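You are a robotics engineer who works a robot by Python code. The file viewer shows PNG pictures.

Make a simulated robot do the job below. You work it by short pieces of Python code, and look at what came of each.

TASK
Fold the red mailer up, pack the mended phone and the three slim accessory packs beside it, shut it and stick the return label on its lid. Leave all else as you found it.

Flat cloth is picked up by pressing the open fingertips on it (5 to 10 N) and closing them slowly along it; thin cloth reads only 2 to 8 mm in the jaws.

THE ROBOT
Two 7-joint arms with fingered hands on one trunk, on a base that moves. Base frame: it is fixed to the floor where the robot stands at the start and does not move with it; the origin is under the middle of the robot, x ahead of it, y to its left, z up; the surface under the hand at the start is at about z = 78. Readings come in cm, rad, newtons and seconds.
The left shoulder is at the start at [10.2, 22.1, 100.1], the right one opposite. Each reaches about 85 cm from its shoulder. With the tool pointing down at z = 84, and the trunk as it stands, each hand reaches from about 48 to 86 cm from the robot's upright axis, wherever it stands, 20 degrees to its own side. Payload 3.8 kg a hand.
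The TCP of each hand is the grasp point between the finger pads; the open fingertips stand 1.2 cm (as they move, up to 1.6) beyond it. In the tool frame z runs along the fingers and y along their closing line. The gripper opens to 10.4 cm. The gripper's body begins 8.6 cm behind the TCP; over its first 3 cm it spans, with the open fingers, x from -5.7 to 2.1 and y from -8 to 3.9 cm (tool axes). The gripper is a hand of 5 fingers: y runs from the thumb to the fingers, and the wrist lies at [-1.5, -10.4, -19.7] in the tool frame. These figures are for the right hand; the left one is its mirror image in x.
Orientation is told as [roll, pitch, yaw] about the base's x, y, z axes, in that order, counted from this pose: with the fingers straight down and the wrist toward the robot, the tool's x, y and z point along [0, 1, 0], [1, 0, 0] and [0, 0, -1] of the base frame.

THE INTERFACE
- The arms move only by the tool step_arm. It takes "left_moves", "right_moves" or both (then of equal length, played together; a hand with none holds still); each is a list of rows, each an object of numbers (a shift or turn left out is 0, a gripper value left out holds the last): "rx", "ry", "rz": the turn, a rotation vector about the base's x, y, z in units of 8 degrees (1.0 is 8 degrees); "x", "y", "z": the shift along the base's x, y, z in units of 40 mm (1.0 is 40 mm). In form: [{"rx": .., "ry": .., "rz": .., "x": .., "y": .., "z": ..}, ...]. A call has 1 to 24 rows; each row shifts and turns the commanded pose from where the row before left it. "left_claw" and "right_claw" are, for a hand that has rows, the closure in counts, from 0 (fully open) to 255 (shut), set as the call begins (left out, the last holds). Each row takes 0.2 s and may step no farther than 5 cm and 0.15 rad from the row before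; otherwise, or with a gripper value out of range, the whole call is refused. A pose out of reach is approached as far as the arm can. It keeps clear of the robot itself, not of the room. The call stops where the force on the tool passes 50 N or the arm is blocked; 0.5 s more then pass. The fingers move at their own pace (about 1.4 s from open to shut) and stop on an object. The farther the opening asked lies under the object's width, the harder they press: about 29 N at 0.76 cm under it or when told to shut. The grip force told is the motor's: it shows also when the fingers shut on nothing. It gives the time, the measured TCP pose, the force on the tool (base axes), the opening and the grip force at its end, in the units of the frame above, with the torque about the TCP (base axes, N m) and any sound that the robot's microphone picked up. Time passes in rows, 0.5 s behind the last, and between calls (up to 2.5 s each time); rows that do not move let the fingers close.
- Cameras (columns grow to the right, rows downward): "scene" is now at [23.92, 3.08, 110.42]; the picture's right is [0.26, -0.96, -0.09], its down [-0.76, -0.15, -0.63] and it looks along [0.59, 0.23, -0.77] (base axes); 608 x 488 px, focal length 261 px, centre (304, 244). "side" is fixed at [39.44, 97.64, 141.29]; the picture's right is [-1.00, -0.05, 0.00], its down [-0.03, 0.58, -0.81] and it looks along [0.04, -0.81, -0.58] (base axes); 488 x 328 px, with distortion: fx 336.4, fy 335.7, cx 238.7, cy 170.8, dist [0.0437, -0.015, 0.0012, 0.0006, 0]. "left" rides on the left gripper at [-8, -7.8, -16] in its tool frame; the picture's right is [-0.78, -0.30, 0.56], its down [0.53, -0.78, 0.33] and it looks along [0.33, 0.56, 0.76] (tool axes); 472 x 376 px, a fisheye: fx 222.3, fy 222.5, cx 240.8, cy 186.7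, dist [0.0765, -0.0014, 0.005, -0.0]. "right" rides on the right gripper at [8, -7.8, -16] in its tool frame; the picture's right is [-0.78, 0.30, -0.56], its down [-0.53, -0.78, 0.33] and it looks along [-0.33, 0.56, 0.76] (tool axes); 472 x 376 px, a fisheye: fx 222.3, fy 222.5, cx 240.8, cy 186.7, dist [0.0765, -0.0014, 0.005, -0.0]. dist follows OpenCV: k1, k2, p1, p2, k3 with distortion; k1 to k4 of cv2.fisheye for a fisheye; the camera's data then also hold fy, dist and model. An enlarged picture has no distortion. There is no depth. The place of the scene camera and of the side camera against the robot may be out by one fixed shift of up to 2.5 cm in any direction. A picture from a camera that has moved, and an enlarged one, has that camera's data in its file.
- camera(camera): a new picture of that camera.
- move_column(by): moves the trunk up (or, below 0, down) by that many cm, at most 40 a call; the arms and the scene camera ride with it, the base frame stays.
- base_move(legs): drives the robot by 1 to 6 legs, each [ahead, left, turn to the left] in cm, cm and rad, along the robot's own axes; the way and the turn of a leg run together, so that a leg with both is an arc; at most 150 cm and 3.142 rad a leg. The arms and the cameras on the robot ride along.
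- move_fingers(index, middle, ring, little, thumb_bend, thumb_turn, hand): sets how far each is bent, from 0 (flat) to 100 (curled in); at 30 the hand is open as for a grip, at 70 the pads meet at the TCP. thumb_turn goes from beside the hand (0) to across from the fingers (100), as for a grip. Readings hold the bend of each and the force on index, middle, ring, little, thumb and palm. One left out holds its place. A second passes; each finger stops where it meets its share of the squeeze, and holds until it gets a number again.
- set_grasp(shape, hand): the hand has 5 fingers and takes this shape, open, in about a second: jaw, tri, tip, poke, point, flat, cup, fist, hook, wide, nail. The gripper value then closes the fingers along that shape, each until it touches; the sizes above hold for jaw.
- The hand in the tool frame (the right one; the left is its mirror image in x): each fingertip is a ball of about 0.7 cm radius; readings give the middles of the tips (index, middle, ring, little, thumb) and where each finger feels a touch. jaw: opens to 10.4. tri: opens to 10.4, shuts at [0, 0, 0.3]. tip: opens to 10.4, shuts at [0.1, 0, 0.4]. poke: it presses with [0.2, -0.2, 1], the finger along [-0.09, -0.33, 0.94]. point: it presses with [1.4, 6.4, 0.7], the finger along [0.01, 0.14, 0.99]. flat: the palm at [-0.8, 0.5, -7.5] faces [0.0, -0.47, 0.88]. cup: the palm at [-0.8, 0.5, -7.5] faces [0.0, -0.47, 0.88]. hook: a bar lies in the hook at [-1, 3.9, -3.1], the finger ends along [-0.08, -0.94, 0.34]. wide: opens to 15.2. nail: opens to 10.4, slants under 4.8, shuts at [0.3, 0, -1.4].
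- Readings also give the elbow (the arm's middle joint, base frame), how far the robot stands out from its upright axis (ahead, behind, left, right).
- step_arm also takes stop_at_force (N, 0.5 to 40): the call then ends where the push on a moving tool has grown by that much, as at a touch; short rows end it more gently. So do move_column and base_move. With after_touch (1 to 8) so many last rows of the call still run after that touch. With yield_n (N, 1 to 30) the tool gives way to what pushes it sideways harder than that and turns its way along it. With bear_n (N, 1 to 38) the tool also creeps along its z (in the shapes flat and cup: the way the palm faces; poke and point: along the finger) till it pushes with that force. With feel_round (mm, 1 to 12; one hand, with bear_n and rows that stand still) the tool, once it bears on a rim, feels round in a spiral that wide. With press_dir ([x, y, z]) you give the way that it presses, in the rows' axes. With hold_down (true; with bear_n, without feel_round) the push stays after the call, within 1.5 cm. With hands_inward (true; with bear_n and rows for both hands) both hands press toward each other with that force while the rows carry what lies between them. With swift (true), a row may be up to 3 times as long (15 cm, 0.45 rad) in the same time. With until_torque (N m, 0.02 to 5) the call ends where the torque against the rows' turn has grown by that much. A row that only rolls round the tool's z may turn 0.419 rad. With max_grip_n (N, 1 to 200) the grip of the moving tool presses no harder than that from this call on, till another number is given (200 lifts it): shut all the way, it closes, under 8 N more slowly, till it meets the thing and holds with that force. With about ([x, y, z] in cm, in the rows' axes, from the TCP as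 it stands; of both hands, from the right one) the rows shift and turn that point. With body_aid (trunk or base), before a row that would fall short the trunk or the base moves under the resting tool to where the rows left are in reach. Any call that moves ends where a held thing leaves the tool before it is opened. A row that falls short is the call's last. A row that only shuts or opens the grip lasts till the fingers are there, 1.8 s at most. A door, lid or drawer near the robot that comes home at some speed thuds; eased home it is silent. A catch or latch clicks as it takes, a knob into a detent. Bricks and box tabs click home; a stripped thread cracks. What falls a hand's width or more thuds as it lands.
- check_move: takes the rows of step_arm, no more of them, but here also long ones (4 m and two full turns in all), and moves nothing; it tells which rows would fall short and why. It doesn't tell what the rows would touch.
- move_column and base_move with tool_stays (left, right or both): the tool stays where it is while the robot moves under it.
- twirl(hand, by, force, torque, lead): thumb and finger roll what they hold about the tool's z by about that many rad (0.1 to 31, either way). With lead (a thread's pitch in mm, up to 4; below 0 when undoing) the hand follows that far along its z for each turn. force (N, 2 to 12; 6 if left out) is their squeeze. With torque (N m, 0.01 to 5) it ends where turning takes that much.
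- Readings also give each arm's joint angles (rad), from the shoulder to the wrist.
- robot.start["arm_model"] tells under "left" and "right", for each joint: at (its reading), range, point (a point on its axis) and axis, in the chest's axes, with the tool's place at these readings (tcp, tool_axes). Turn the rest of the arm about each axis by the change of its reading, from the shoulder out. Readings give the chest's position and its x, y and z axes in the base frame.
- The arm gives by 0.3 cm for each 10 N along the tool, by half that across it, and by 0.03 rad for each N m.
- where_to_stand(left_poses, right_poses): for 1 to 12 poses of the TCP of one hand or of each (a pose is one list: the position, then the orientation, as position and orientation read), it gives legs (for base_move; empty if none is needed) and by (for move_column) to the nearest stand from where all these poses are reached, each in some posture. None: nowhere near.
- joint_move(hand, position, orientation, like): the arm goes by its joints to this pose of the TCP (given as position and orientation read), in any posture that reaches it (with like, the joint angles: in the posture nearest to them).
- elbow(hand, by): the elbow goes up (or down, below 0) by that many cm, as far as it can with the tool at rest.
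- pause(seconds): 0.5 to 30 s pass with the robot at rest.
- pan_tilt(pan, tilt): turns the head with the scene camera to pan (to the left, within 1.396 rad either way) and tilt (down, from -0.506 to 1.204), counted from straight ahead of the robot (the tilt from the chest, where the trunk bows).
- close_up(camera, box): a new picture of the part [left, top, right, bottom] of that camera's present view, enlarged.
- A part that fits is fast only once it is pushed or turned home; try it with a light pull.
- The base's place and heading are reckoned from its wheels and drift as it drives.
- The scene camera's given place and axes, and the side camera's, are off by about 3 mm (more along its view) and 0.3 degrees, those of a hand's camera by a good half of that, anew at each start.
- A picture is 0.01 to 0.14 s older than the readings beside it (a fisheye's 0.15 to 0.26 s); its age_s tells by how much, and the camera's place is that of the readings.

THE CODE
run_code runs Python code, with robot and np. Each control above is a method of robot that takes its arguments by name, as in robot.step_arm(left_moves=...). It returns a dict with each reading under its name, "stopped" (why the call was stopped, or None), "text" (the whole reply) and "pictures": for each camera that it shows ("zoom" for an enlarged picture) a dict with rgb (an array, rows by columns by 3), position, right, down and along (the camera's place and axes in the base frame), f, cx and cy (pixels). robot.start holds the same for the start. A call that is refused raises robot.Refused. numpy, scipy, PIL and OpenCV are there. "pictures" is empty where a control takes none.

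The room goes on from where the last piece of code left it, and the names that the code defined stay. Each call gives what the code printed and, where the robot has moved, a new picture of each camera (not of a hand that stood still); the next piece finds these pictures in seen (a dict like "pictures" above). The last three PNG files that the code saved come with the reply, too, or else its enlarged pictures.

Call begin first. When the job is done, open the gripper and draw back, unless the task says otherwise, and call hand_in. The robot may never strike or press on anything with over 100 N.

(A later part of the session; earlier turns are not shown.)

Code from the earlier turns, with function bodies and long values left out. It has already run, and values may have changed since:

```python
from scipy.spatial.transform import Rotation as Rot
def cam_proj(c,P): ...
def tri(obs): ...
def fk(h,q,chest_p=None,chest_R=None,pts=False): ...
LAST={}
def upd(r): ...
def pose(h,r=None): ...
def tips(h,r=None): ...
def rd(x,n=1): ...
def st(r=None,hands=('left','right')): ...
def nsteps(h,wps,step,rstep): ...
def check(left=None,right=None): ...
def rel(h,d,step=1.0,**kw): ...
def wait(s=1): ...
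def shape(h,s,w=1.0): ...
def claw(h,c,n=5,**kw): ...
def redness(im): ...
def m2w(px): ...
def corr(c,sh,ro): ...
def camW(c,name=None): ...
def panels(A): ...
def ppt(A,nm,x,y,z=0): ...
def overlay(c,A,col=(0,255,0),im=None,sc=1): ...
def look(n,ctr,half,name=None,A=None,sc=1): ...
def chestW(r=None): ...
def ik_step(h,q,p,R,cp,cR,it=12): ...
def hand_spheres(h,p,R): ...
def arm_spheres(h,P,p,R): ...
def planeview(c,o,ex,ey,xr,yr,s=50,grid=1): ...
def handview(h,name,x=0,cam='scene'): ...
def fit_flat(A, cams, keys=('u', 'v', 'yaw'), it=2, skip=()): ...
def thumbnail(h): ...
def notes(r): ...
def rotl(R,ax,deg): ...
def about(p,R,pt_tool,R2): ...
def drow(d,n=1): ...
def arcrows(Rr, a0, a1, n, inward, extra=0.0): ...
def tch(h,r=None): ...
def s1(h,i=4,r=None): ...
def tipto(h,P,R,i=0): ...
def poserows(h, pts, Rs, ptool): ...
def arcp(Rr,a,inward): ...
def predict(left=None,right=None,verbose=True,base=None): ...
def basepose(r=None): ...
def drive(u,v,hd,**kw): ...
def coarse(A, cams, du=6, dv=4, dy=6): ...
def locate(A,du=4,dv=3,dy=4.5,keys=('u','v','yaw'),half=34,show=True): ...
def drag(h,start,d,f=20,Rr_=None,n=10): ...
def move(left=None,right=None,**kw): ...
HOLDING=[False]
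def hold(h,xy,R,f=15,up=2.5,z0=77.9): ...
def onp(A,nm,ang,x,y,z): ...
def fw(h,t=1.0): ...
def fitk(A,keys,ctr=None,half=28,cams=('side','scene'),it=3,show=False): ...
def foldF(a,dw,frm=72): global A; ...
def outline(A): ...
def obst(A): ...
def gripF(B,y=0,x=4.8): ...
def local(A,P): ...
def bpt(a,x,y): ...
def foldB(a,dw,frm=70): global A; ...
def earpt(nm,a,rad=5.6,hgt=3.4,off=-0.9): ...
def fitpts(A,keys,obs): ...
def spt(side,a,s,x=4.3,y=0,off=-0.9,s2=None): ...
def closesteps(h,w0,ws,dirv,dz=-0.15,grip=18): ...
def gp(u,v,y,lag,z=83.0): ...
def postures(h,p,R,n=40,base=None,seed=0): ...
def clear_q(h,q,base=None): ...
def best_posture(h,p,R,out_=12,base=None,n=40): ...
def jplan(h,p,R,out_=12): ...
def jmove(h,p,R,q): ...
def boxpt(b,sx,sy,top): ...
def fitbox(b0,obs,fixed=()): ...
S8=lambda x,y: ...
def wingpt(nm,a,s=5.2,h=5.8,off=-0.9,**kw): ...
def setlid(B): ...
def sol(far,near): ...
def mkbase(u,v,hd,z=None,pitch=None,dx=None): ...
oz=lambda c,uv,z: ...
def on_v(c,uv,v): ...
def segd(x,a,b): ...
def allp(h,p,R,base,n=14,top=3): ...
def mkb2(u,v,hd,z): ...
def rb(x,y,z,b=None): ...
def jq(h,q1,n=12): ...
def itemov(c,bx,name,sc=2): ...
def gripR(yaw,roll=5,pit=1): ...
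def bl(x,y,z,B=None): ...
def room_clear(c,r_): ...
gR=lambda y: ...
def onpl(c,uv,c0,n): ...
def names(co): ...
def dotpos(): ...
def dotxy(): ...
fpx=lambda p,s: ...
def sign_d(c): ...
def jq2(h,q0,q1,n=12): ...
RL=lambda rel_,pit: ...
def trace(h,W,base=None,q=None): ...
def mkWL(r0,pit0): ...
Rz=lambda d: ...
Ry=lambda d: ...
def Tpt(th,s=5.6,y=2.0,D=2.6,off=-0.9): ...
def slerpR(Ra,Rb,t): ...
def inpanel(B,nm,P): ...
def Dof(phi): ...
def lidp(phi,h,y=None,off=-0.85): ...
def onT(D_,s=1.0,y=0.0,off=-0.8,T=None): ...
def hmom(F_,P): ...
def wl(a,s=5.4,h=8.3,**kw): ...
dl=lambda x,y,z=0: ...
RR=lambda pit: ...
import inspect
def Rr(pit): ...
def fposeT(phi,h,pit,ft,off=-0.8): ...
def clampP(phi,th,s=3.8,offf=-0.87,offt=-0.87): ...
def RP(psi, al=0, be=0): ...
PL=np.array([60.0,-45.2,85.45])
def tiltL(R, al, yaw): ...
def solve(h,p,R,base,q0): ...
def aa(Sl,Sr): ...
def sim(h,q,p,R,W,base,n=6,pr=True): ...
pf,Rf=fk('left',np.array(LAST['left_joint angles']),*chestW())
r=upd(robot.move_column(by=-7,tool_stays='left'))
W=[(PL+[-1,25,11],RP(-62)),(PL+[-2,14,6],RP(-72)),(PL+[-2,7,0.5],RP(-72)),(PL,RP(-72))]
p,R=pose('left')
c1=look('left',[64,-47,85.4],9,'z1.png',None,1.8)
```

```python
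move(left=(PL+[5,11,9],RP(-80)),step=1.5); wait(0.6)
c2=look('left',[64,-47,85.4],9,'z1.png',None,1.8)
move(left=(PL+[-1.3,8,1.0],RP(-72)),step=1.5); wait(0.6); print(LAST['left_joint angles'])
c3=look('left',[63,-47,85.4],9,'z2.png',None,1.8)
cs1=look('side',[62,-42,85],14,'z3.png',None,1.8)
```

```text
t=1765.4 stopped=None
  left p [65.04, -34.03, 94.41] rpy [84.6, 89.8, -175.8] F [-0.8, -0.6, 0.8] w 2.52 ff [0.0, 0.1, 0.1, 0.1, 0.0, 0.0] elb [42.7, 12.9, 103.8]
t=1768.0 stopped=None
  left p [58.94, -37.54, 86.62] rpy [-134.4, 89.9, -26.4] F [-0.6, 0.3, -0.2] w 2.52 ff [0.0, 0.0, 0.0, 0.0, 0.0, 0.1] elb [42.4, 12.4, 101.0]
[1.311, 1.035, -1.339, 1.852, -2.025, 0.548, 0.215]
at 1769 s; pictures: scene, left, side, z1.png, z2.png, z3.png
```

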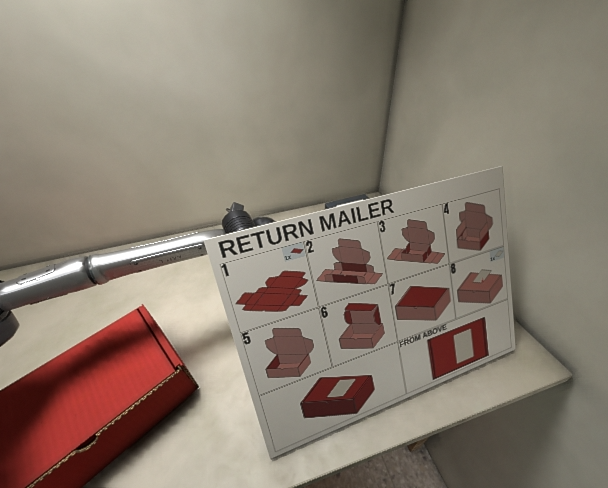

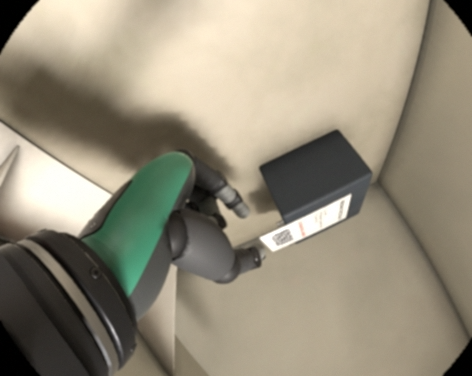

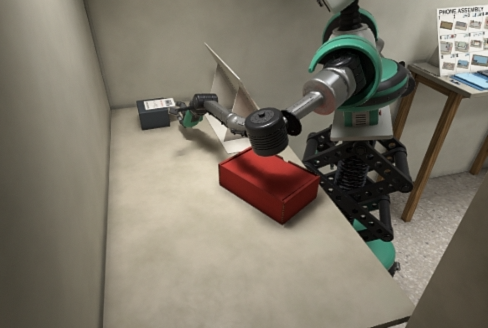

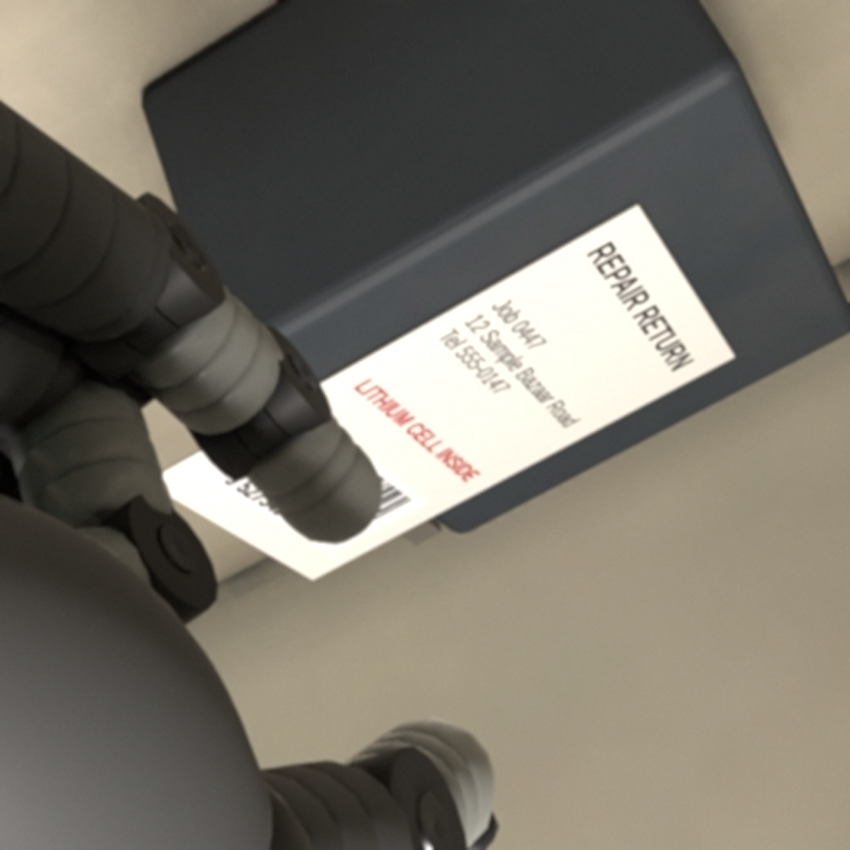

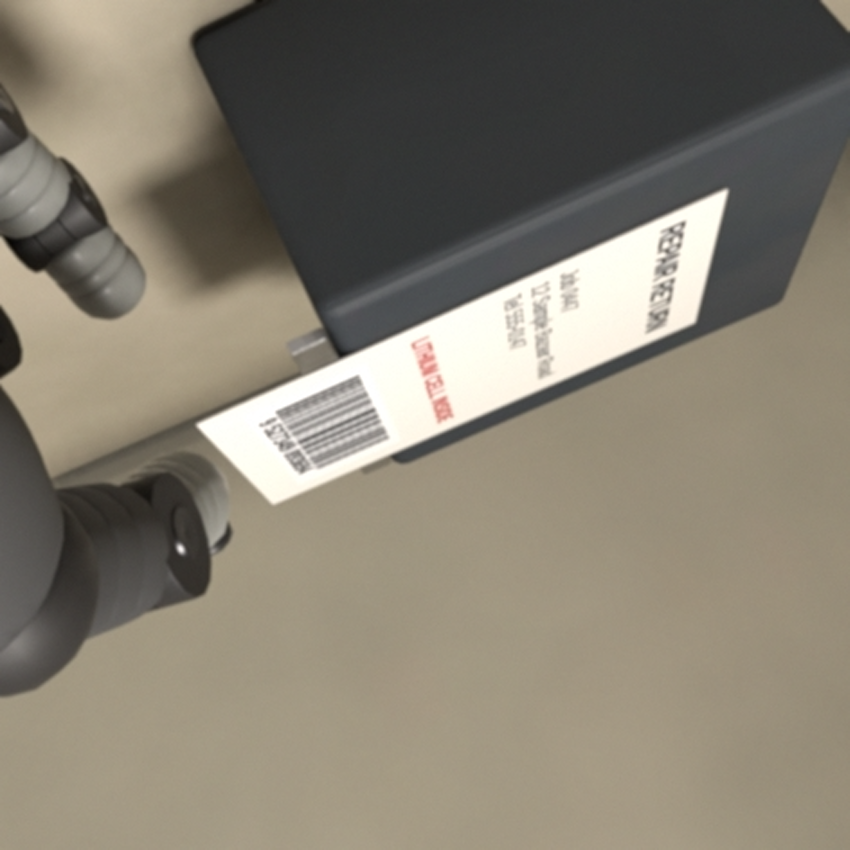

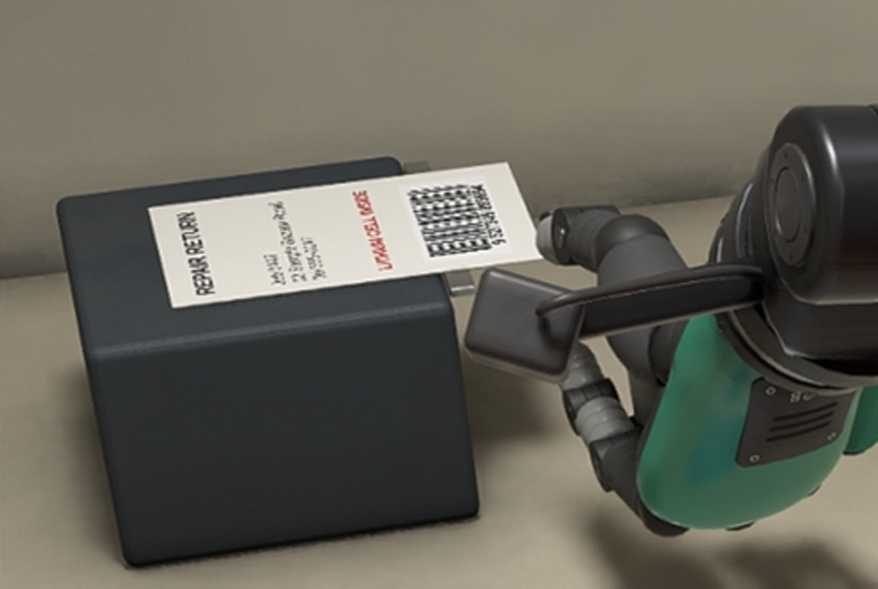

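```python
O={'NL':[(c1,(153,449)),(c2,(159,474)),(c3,(196,425)),(cs1,(545,260))],
   'NR':[(c1,(252,560)),(c2,(313,580)),(c3,(273,504)),(cs1,(507,162))],
   'FR':[(c1,(695,359)),(c2,(735,356)),(c3,(695,323)),(cs1,(148,207))],
   'FL':[(c1,(673,204)),(c2,(638,205)),(c3,(728,189)),(cs1,(172,308))],
   'bar':[(c1,(239,364)),(c3,(288,344)),(cs1,(473,290))],
   'prn':[(c1,(272,331)),(c3,(330,311)),(cs1,(449,312))]}
LC={}
for k,o in O.items():
    oo=[(c,fpx(u,1.8)) for c,u in o]
    P,e=tri(oo[:-1]); P2,e2=tri(oo); LC[k]=P
    print(k,rd(P,2),[list(x) for x in e],rd(P2,2),[list(x) for x in e2], [rd(oz(c,u,85.45),2) for c,u in oo])
print(LAST['left_fingertips'],rd(tips('left'),2))
for i in (0,4):
    print(cam_proj(c3,tips('left')[i])[0]*1.8, cam_proj(cs1,tips('left')[i])[0]*1.8)
```

```text
NL [58.94, -44.25, 85.22] [[np.float64(3.2), np.float64(1.6)], [np.float64(-1.3), np.float64(0.5)], [np.float64(-1.7), np.float64(-2.1)]] [58.77, -44.69, 84.89] [[np.float64(-0.3), np.float64(0.6)], [np.float64(-1.4), np.float64(-0.7)], [np.float64(-5.9), np.float64(-4.5)], [np.float64(-4.4), np.float64(-4.7)]] [[58.94, -43.56, 85.45], [59.14, -43.9, 85.45], [59.01, -43.89, 85.45], [58.71, -42.79, 85.45]]
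NR [59.29, -51.17, 85.58] [[np.float64(2.5), np.float64(2.0)], [np.float64(-0.6), np.float64(-2.6)], [np.float64(-1.7), np.float64(0.6)]] [59.15, -51.38, 85.4] [[np.float64(-0.7), np.float64(1.1)], [np.float64(-2.6), np.float64(-3.5)], [np.float64(-5.1), np.float64(-0.8)], [np.float64(-5.8), np.float64(-4.4)]] [[59.23, -51.17, 85.45], [59.11, -51.71, 85.45], [59.34, -51.65, 85.45], [58.91, -50.54, 85.45]]
FR [70.74, -50.48, 85.67] [[np.float64(2.6), np.float64(1.7)], [np.float64(-1.1), np.float64(-2.5)], [np.float64(-1.6), np.float64(0.8)]] [70.53, -49.73, 85.88] [[np.float64(0.3), np.float64(0.3)], [np.float64(-7.3), np.float64(-3.4)], [np.float64(-1.1), np.float64(0.7)], [np.float64(-4.9), np.float64(-3.6)]] [[70.73, -50.73, 85.45], [70.74, -51.18, 85.45], [71.04, -51.23, 85.45], [70.31, -50.14, 85.45]]
FL [70.42, -42.85, 85.67] [[np.float64(3.2), np.float64(1.7)], [np.float64(-1.4), np.float64(-3.3)], [np.float64(-2.2), np.float64(1.6)]] [70.27, -42.48, 85.75] [[np.float64(0.1), np.float64(0.0)], [np.float64(-7.3), np.float64(-4.7)], [np.float64(-3.4), np.float64(0.5)], [np.float64(-5.2), np.float64(-4.7)]] [[70.41, -43.07, 85.45], [70.41, -43.44, 85.45], [70.71, -43.39, 85.45], [70.04, -42.47, 85.45]]
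bar [61.45, -41.39, 85.61] [[np.float64(1.0), np.float64(-1.0)], [np.float64(-0.9), np.float64(1.0)]] [61.36, -40.69, 85.86] [[np.float64(-3.7), np.float64(-2.5)], [np.float64(-3.7), np.float64(1.3)], [np.float64(-4.3), np.float64(-2.1)]] [[61.38, -41.73, 85.45], [61.49, -41.75, 85.45], [61.11, -41.25, 85.45]]
prn [62.36, -40.36, 85.79] [[np.float64(1.7), np.float64(-2.2)], [np.float64(-1.6), np.float64(2.2)]] [62.25, -39.3, 86.11] [[np.float64(-5.2), np.float64(-6.9)], [np.float64(-5.3), np.float64(0.1)], [np.float64(-5.0), np.float64(-5.8)]] [[62.26, -41.06, 85.45], [62.47, -41.06, 85.45], [61.99, -39.91, 85.45]]
[[0.05, 2.01, 0.39], [0.93, -0.37, -4.71], [2.4, -0.75, -5.48], [3.65, -0.78, -6.09], [0.03, -2.07, 0.31]] [[59.02, -37.94, 84.62], [56.63, -33.34, 86.99], [55.0, -33.05, 87.36], [53.62, -32.85, 87.39], [59.01, -37.85, 88.7]]
[103.25259306 283.01101392] [558.35421105 352.49281966]
[180.63601616 503.69818559] [544.81948536 228.37686829]
at 1769 s; pictures: none, as the robot has not moved
```

```python
RG=RP(-72); PP=np.array([60.05,-45.9,85.45]); PT=PP-RG@np.array([0.04,0,0.37])
move(left=(PT+[-0.8,4.5,0],RG),step=1.0)
r=move(left=(PT,RG),step=0.5,stop_at_force=2); wait(0.5)
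print(rd(tips('left'),2),tch('left'),LAST['left_joint angles'])
c4=look('left',[61,-46,85.4],6,'z1.png',None,1.8)
cs1=look('side',[62,-44,85],10,'z2.png',None,1.8)
for k in ('NL','NR','FL'): print(k,cam_proj(c4,[*LC[k][:2],85.45])[0]*1.8)
print(cam_proj(c4,PP)[0]*1.8)
```

```text
t=1769.7 stopped=None
  left p [58.99, -40.68, 85.38] rpy [-124.0, 89.9, -15.8] F [0.3, -0.2, -0.3] w 2.52 ff [0.0, 0.1, 0.0, 0.1, 0.0, 0.0] elb [42.7, 9.2, 99.6]
t=1772.1 stopped=None
  left p [59.97, -45.73, 85.57] rpy [-133.1, 89.7, -24.8] F [-0.3, -0.5, -0.4] w 2.52 ff [0.0, 0.0, 0.0, 0.1, 0.0, 0.0] elb [43.7, 4.3, 99.3]
[[60.05, -46.08, 83.56], [57.61, -41.51, 85.93], [55.97, -41.24, 86.3], [54.59, -41.05, 86.32], [60.03, -45.99, 87.64]] [(0, [-0.57, 4.66, 0.75])] [1.356, 0.75, -1.358, 1.597, -2.093, 0.581, 0.26]
NL [249.06626957 425.3899275 ]
NR [393.04386377 543.93143864]
FL [1056.27440741   22.71690137]
[353.82399506 432.91639484]
at 1773 s; pictures: scene, left, side, z1.png, z2.png
```

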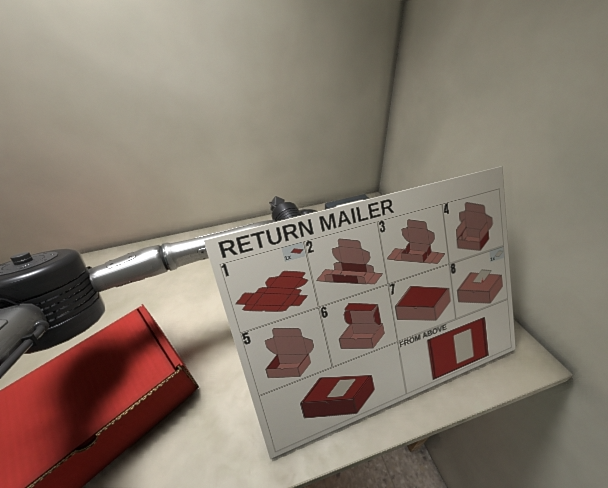

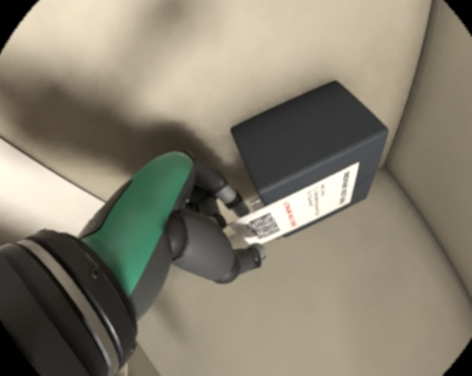

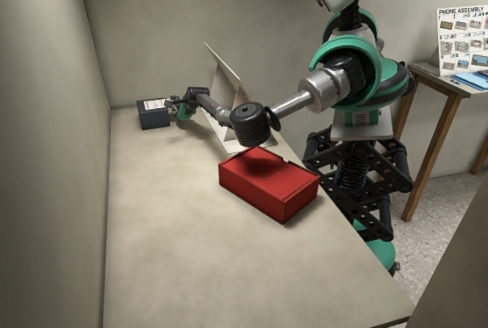

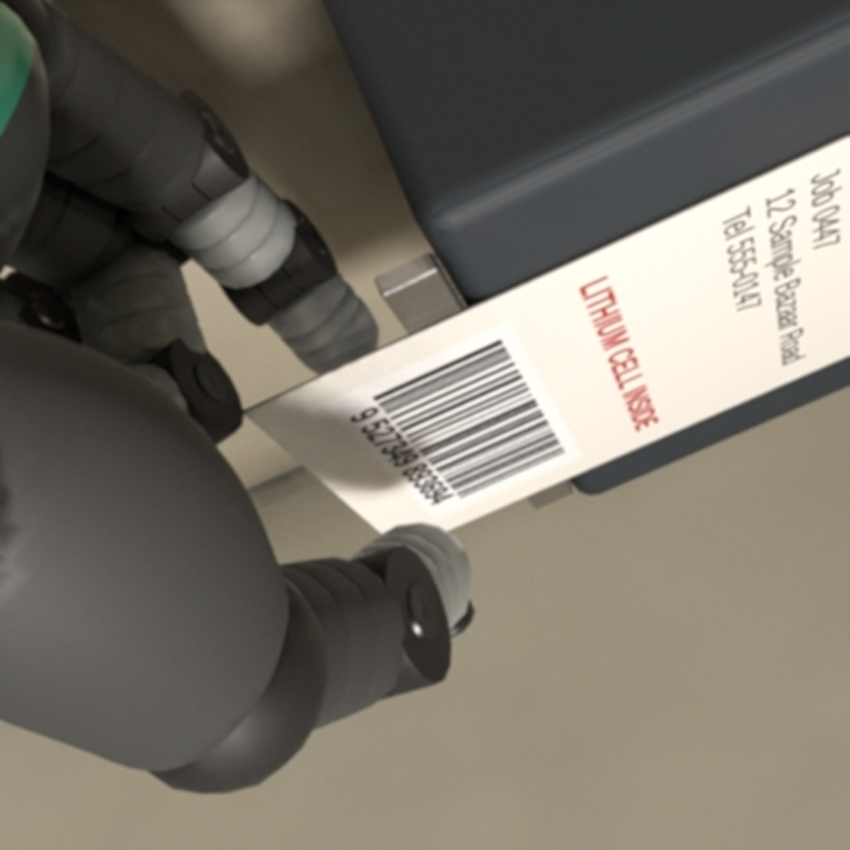

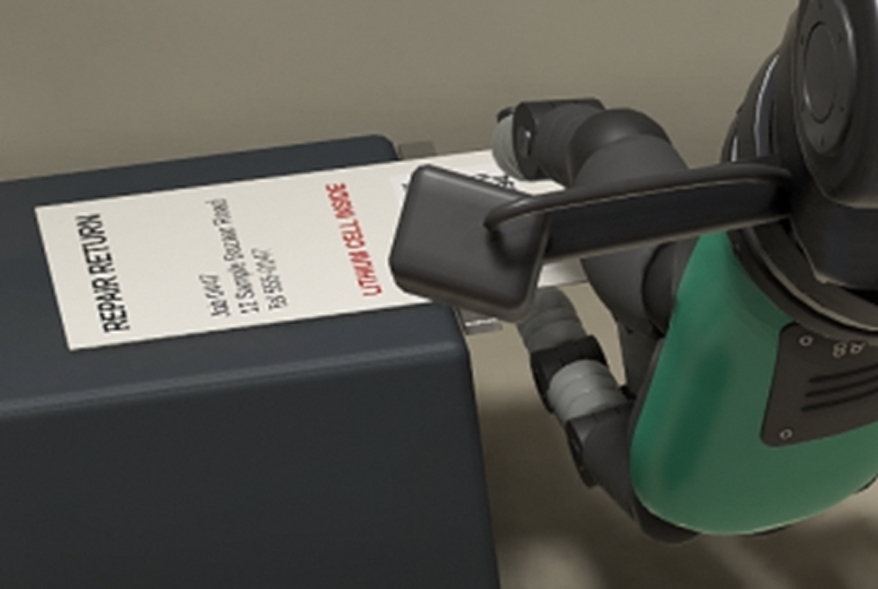

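```python
move(left=(PT+[0.2,-0.1,-0.05],RG),step=0.3)
r=claw('left',235,6,max_grip_n=10); st(r,('left',)); print(LAST['left_fingertips'])
r=claw('left',255,8,max_grip_n=10); st(r,('left',)); notes(r); print(LAST['left_fingertips'],tch('left'),rd(tips('left'),2))
c4=look('left',[62,-46,85.4],8,'z1.png',None,1.8)
cs1=look('side',[63,-44,85],10,'z2.png',None,1.8)
```

```text
t=1773.2 stopped=None
  left p [60.13, -45.6, 85.41] rpy [1.9, 89.4, 109.7] F [-0.2, 0.2, 0.2] w 2.52 ff [0.0, 0.0, 0.1, 0.0, 0.1, 0.0] elb [44.0, 4.2, 99.4]
t=1775.1 stopped=None
  left p [60.11, -45.62, 85.44] rpy [1.9, 89.4, 109.7] F [-0.3, -0.2, 0.1] w 0.7 ff [0.0, 0.1, 0.0, 0.1, 0.0, 0.0] elb [44.0, 4.2, 99.4]
[[-0.06, 1.07, 0.41], [0.93, -0.37, -4.71], [2.4, -0.75, -5.48], [3.54, -0.8, -6.17], [0.03, -1.2, 0.35]]
t=1777.3 stopped=None
  left p [60.06, -45.75, 85.52] rpy [2.9, 89.4, 110.6] F [1.8, -2.2, 1.6] w 0.1 ff [7.2, 0.1, 0.0, 0.0, 8.8, 0.1] elb [43.9, 4.0, 99.8]
[[-0.21, 0.32, 0.27], [0.9, -0.21, -5.82], [2.55, -0.53, -6.5], [3.65, -0.56, -6.95], [0.06, -0.66, 0.17]] [(0, [-0.18, -0.03, 0.35]), (4, [0.0, -0.08, 0.17])] [[60.34, -45.95, 85.2], [57.43, -40.49, 85.79], [55.65, -40.34, 86.11], [54.47, -40.25, 86.15], [60.05, -45.94, 86.18]]
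at 1777 s; pictures: scene, left, side, z1.png, z2.png
```

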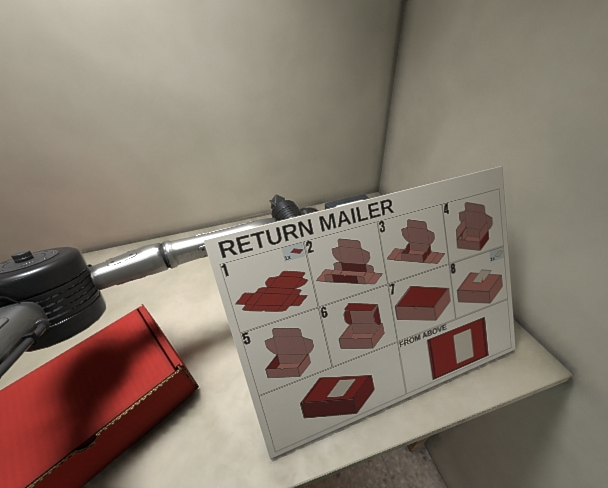

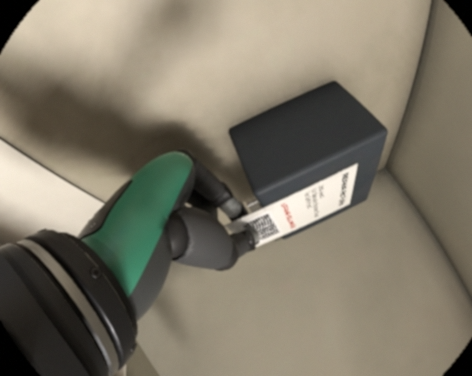

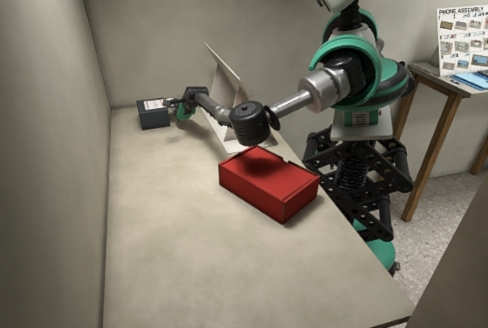

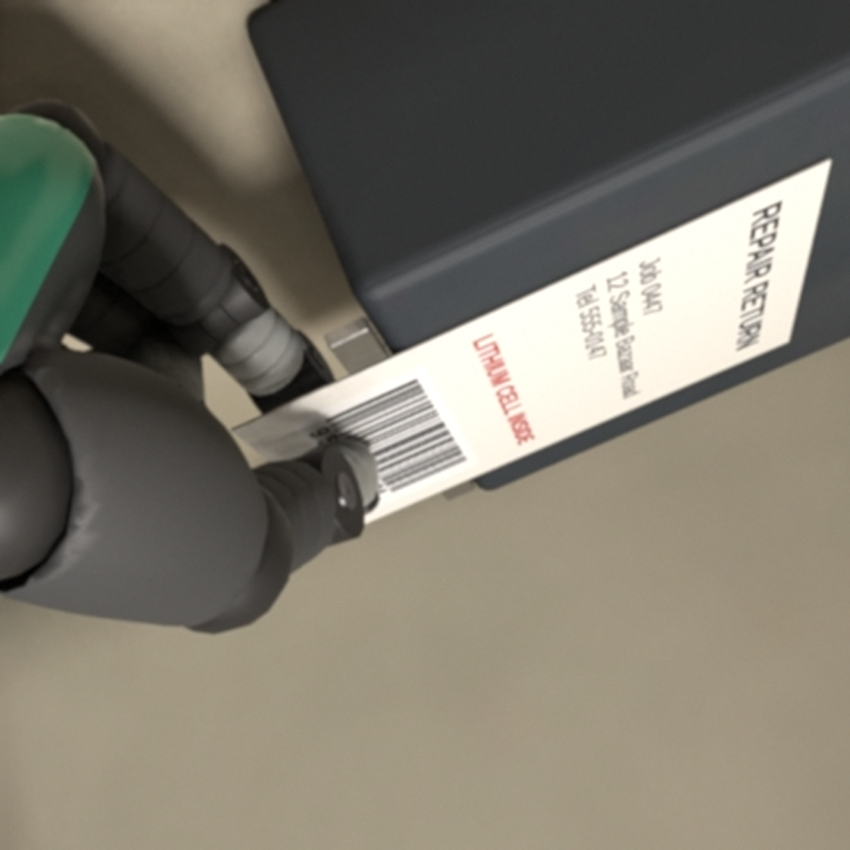

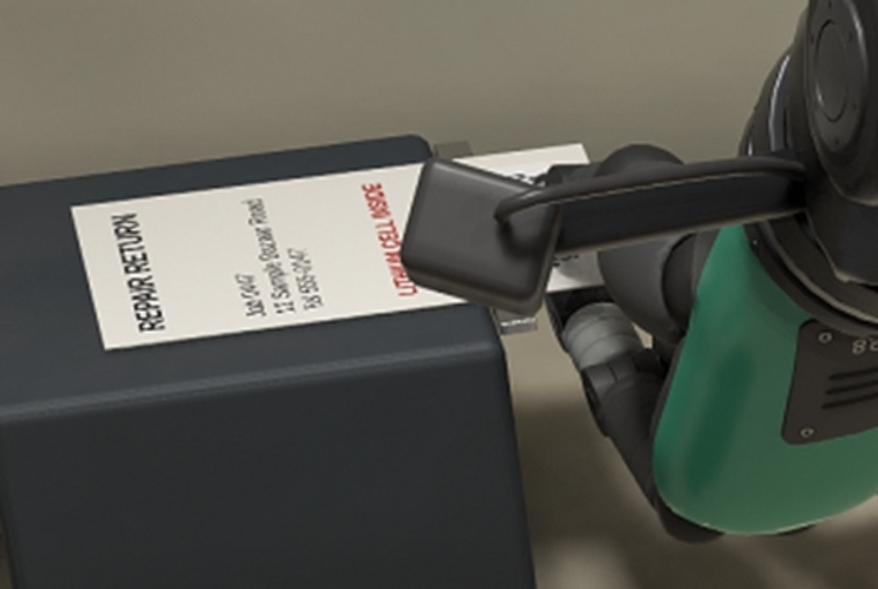

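```python
HOLDING[0]=True
for k in range(3):
    r=rel('left',[-0.1,0,0.5],0.15,stop_at_force=6,guard=False)
    print(LAST['left_fingertips'][0],LAST['left_fingertips'][4],tch('left'),LAST.get('left_ft_torque'))
    if r['stopped']: break
c4=look('left',[63,-46,86],9,'z1.png',None,1.8)
cs1=look('side',[63,-44,85],10,'z2.png',None,1.8)
```

```text
t=1778.6 stopped=None
  left p [60.09, -45.75, 85.87] rpy [2.8, 89.5, 110.4] F [0.1, -0.6, -0.4] w 0.15 ff [8.1, 0.0, 0.0, 0.0, 8.2, 0.0] elb [44.0, 4.2, 99.6]
[-0.21, 0.32, 0.27] [-0.05, -0.59, 0.21] [(0, [-0.11, -0.02, 0.29]), (4, [-0.01, -0.09, 0.21])] None
t=1779.9 stopped=None
  left p [59.99, -45.82, 86.26] rpy [1.4, 89.3, 109.1] F [-0.3, -0.4, -0.5] w 0.08 ff [8.3, 0.1, 0.0, 0.1, 8.4, 0.1] elb [44.1, 4.5, 100.0]
[-0.21, 0.32, 0.27] [-0.05, -0.59, 0.21] [(0, [-0.12, 0.04, 0.27]), (4, [-0.06, -0.09, 0.27])] None
t=1781.0 stopped=None
  left p [59.87, -45.71, 86.78] rpy [0.8, 89.4, 108.5] F [0.1, -0.8, 0.0] w 0.02 ff [8.7, 0.0, 0.0, 0.0, 8.6, 0.1] elb [43.9, 4.3, 100.0]
[-0.21, 0.32, 0.27] [-0.05, -0.59, 0.21] [(0, [-0.11, 0.0, 0.35]), (4, [-0.12, -0.06, 0.27])] None
at 1781 s; pictures: scene, left, side, z1.png, z2.png
```

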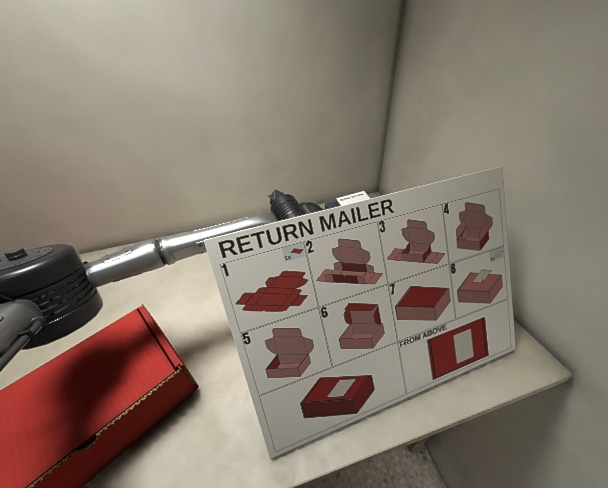

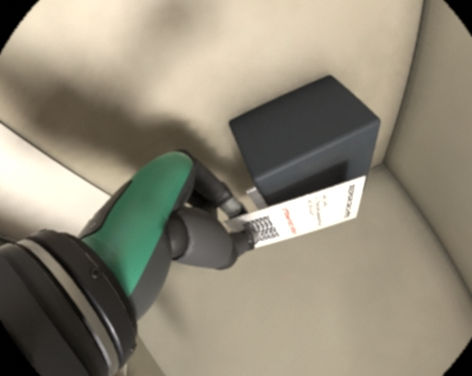

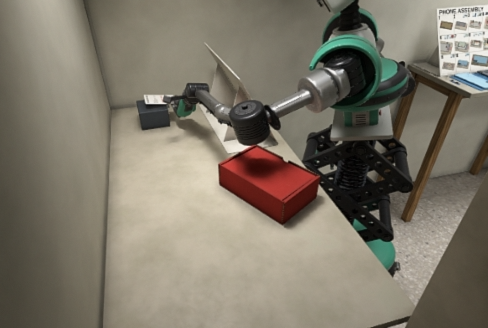

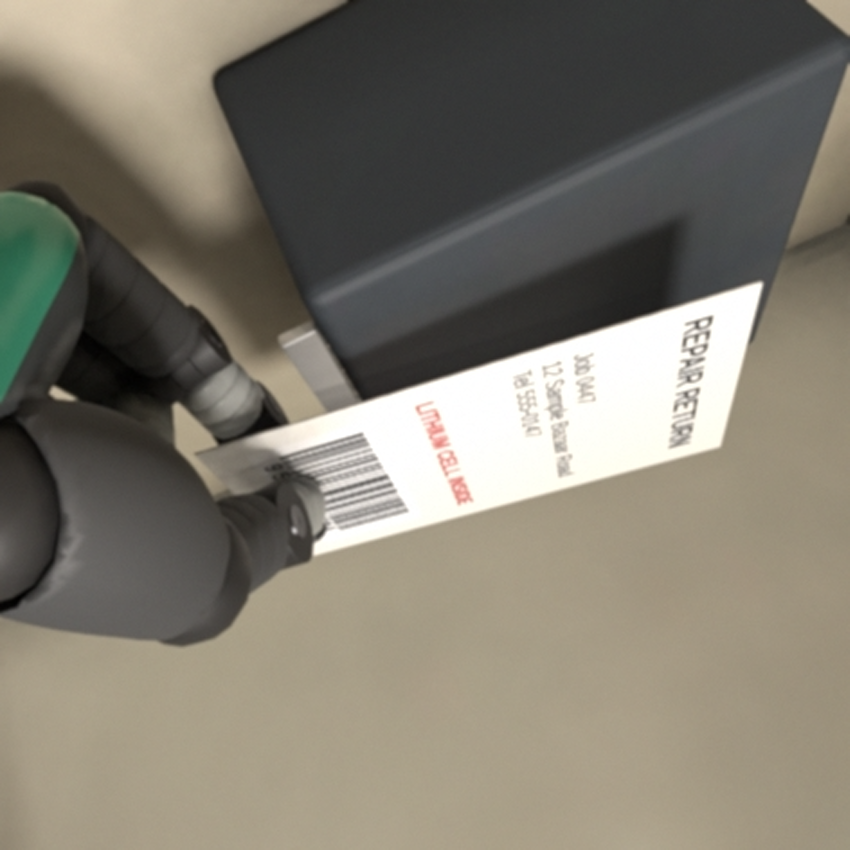

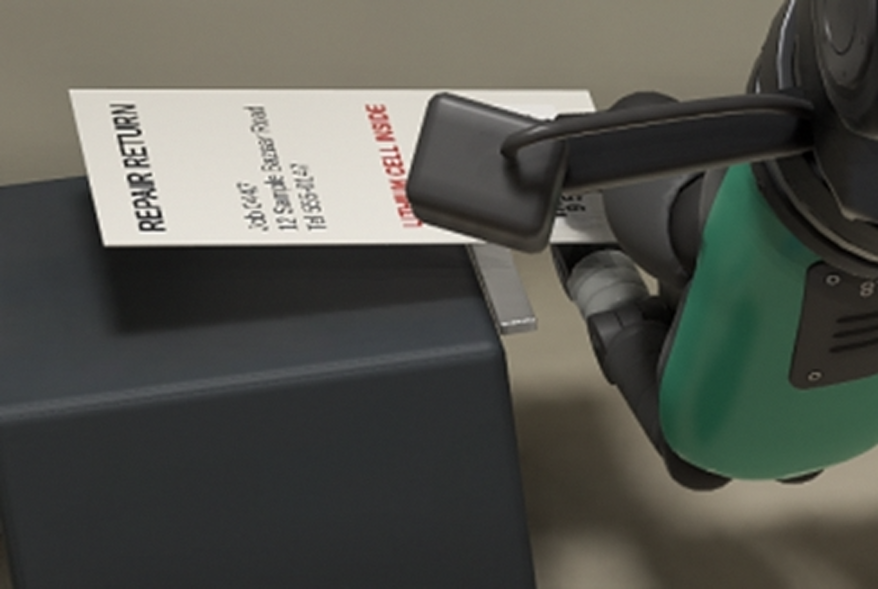

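```python
move(left=[(PT+[-0.3,2,5],RG),(PL+[0,14,9],RP(-72))],step=1.2,rstep=0.05)
move(left=[(PL+[-0.5,25,12],RP(-62)),(np.array([59,-6,99.]),RP(-55))],step=1.5,rstep=0.05)
print(LAST['left_joint angles'],tch('left'))
p,R=pose('left')
c5=look('left',p+R@np.array([-4,0,2]),9,'z1.png',None,1.8)
cs2=look('side',p+R@np.array([-4,0,2]),10,'z2.png',None,1.8)
cc2=look('scene',p+R@np.array([-4,0,2]),10,'z3.png',None,1.5)
```

```text
t=1784.4 stopped=None
  left p [60.06, -31.01, 94.39] rpy [-127.0, 89.9, -19.3] F [-0.5, 0.9, 0.1] w 0.0 ff [8.6, 0.0, 0.0, 0.0, 8.5, 0.0] elb [40.1, 17.5, 105.4]
t=1788.4 stopped=None
  left p [58.67, -6.18, 99.03] rpy [146.3, 89.6, -87.9] F [-0.3, -0.5, -0.8] w 0.0 ff [8.6, 0.1, 0.1, 0.0, 8.5, 0.0] elb [20.6, 29.5, 112.3]
[1.51, 2.114, -1.349, 2.295, -1.185, 0.562, -0.358] [(0, [-0.02, 0.0, 0.32]), (4, [-0.08, -0.08, 0.31])]
at 1788 s; pictures: scene, left, side, z1.png, z2.png, z3.png
```

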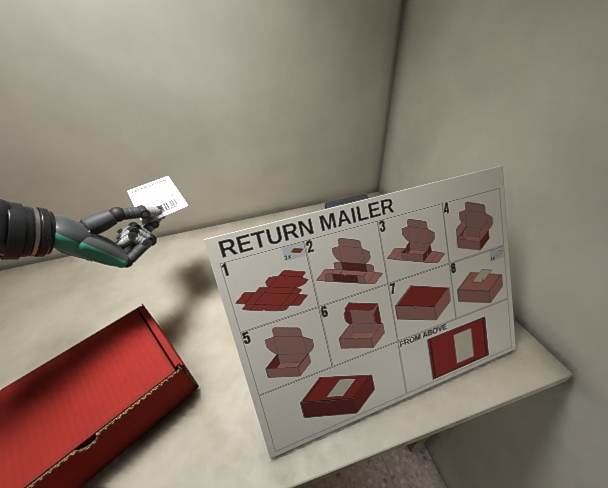

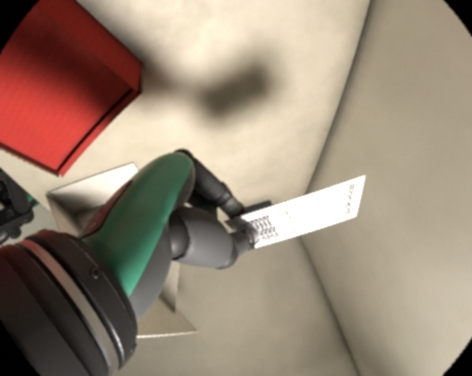

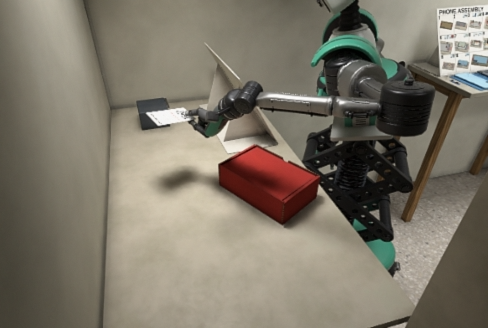

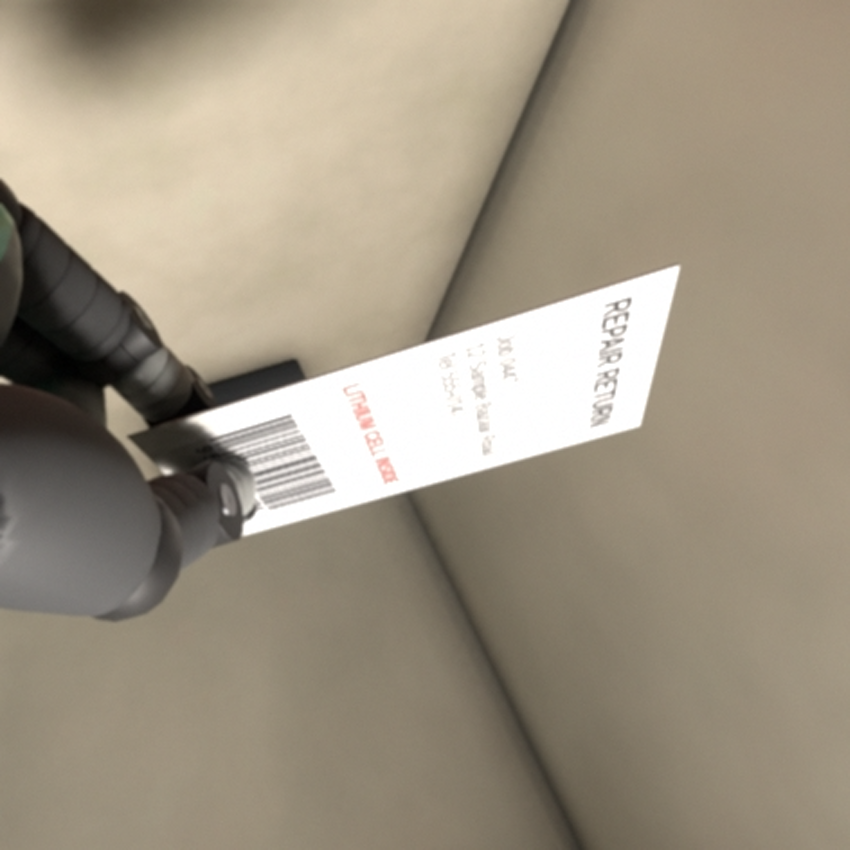

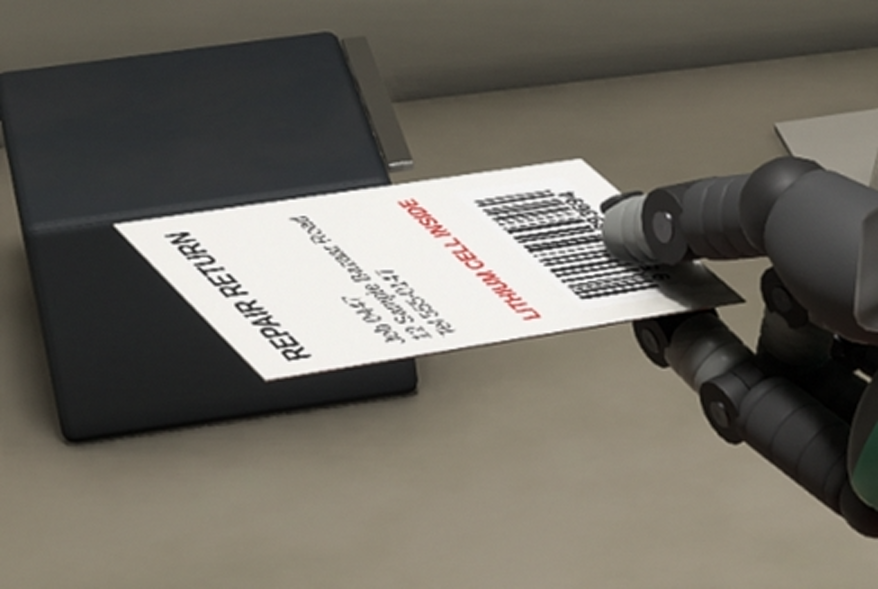

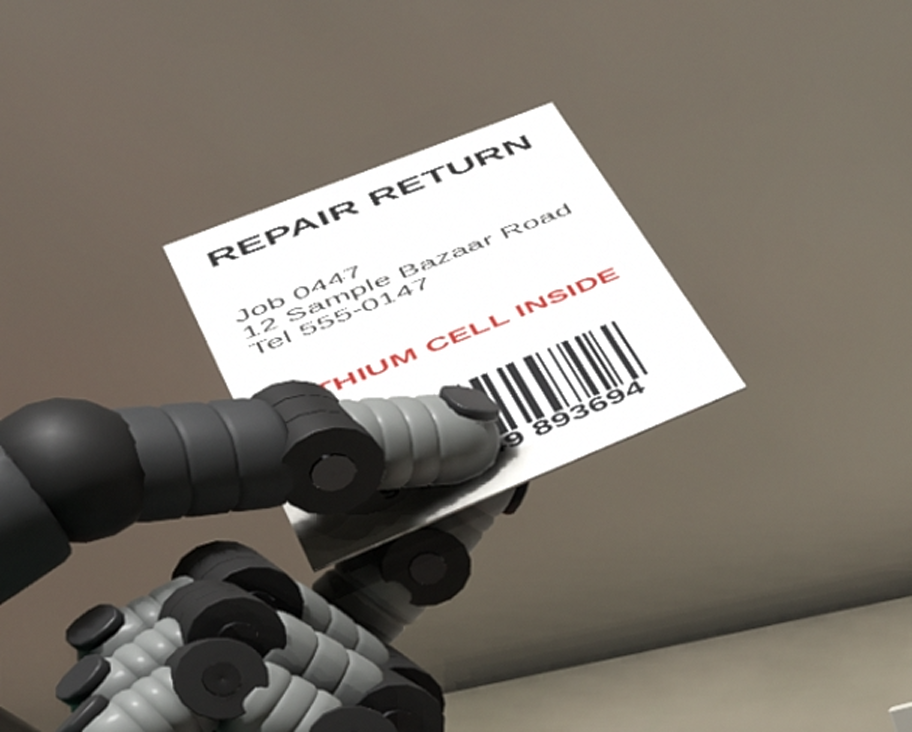

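```python
from scipy.optimize import least_squares
LL,LW=11.4,7.55
LCN={'NL':[-LL/2,LW/2,0],'NR':[-LL/2,-LW/2,0],'FR':[LL/2,-LW/2,0],'FL':[LL/2,LW/2,0]}
def fitlab(obs,p0,R0_,free=(),prior=None):
    def f(x):
        R=Rot.from_rotvec(x[3:6]).as_matrix()@R0_; e=[]
        for j,(c,sc,d) in enumerate(obs):
            off=x[6+3*free.index(j):9+3*free.index(j)] if j in free else 0
            for k,uv in d.items(): e+=list(cam_proj(c,x[:3]+off+R@np.array(LCN[k]))[0]-fpx(uv,sc))
        e+=list(x[6:]*3)
        return np.array(e)
    s=least_squares(f,np.r_[p0,0,0,0,np.zeros(3*len(free))]); x=s.x
    print('res',rd(s.fun,1),'off',rd(x[6:],2))
    return x[:3],Rot.from_rotvec(x[3:6]).as_matrix()@R0_
obs=[(c5,1.8,dict(NL=(128,435),FL=(680,265),FR=(641,427))),(cs2,1.8,dict(NL=(745,302),NR=(582,158),FR=(113,224),FL=(266,380))),(cc2,1.5,dict(FL=(163,246),FR=(552,102),NR=(746,386),NL=(314,571)))]
p,R=pose('left')
lp,lR=fitlab(obs,p+[5,0,0.5],Rot.from_euler('z',19,degrees=True).as_matrix(),free=(1,2))
LP,LR=R.T@(lp-p),R.T@lR
print(rd(lp,2),rd(Rot.from_matrix(lR).as_euler('xyz',degrees=True),1),'pinch in label',rd(LR.T@(np.array([-0.1,-0.1,0.25])-LP),2))
```

```text
res [-0.2, 0.7, 0.3, -0.1, -0.4, -0.8, 0.2, -0.7, -0.6, 0.1, 0.6, 0.2, -0.2, 0.4, 0.9, -0.4, -0.7, -1.0, -0.4, 0.5, 0.2, 0.6, -1.0, 0.7, -0.6, -0.3, 0.4, 0.1] off [-0.34, 0.25, -0.2, -0.1, 0.15, 0.03]
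[63.56, -5.72, 99.9] [-4.1, -7.9, 20.2] pinch in label [-4.65, 1.04, -0.06]
at 1788 s; pictures: none, as the robot has not moved
```

```python
r=upd(robot.move_column(by=7)); notes(r); st(r,('left',))
drive(-9,-8,-4,tool_stays='left'); print(LAST['left_joint angles'])
upd(robot.pan_tilt(pan=0.15,tilt=0.6))
drive(-28,-6,-4); print(LAST['left_joint angles'],tch('left'))
```

```text
t=1789.8 stopped=None
  left p [58.94, -6.0, 105.9] rpy [37.5, 90.0, 162.9] F [-0.2, 0.6, 0.1] w 0.0 ff [8.5, 0.0, 0.0, 0.1, 8.4, 0.0] elb [21.7, 29.2, 125.7]
t=1796.8 stopped=None
  left p [58.86, -4.75, 105.83] rpy [88.4, 89.7, -145.1] F [0.3, -0.1, 0.4] w 0.0 ff [8.4, 0.1, 0.0, 0.0, 8.4, 0.1] elb [20.2, 27.2, 105.1]
  right p [-2.98, -35.65, 50.24] rpy [-6.5, 24.5, 2.4] F [0.2, -0.6, -0.1] w 5.5 ff [0.0, 0.0, 0.1, 0.0, 0.1, 0.1] elb [-26.4, -35.3, 96.8]
base [-8.7, -7.8, -2.5]
[1.159, 0.611, -0.785, 1.522, -1.838, 1.063, -0.257]
t=1800.2 stopped=None
  left p [39.29, -4.38, 105.88] rpy [83.7, 89.6, -150.8] F [-0.6, -0.3, 0.2] w 0.0 ff [8.4, 0.1, 0.0, 0.0, 8.2, 0.0] elb [1.5, 29.0, 105.3]
  right p [-23.29, -33.71, 50.12] rpy [-6.4, 24.4, 1.1] F [-0.2, 0.9, -0.2] w 5.5 ff [0.0, 0.0, 0.1, 0.1, 0.0, 0.0] elb [-46.9, -32.8, 97.1]
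base [-28.5, -6.3, -4.2]
[1.159, 0.611, -0.785, 1.522, -1.838, 1.063, -0.257] [(0, [-0.14, -0.08, 0.33]), (4, [-0.11, -0.02, 0.31])]
at 1800 s; pictures: scene, right, left, side
```

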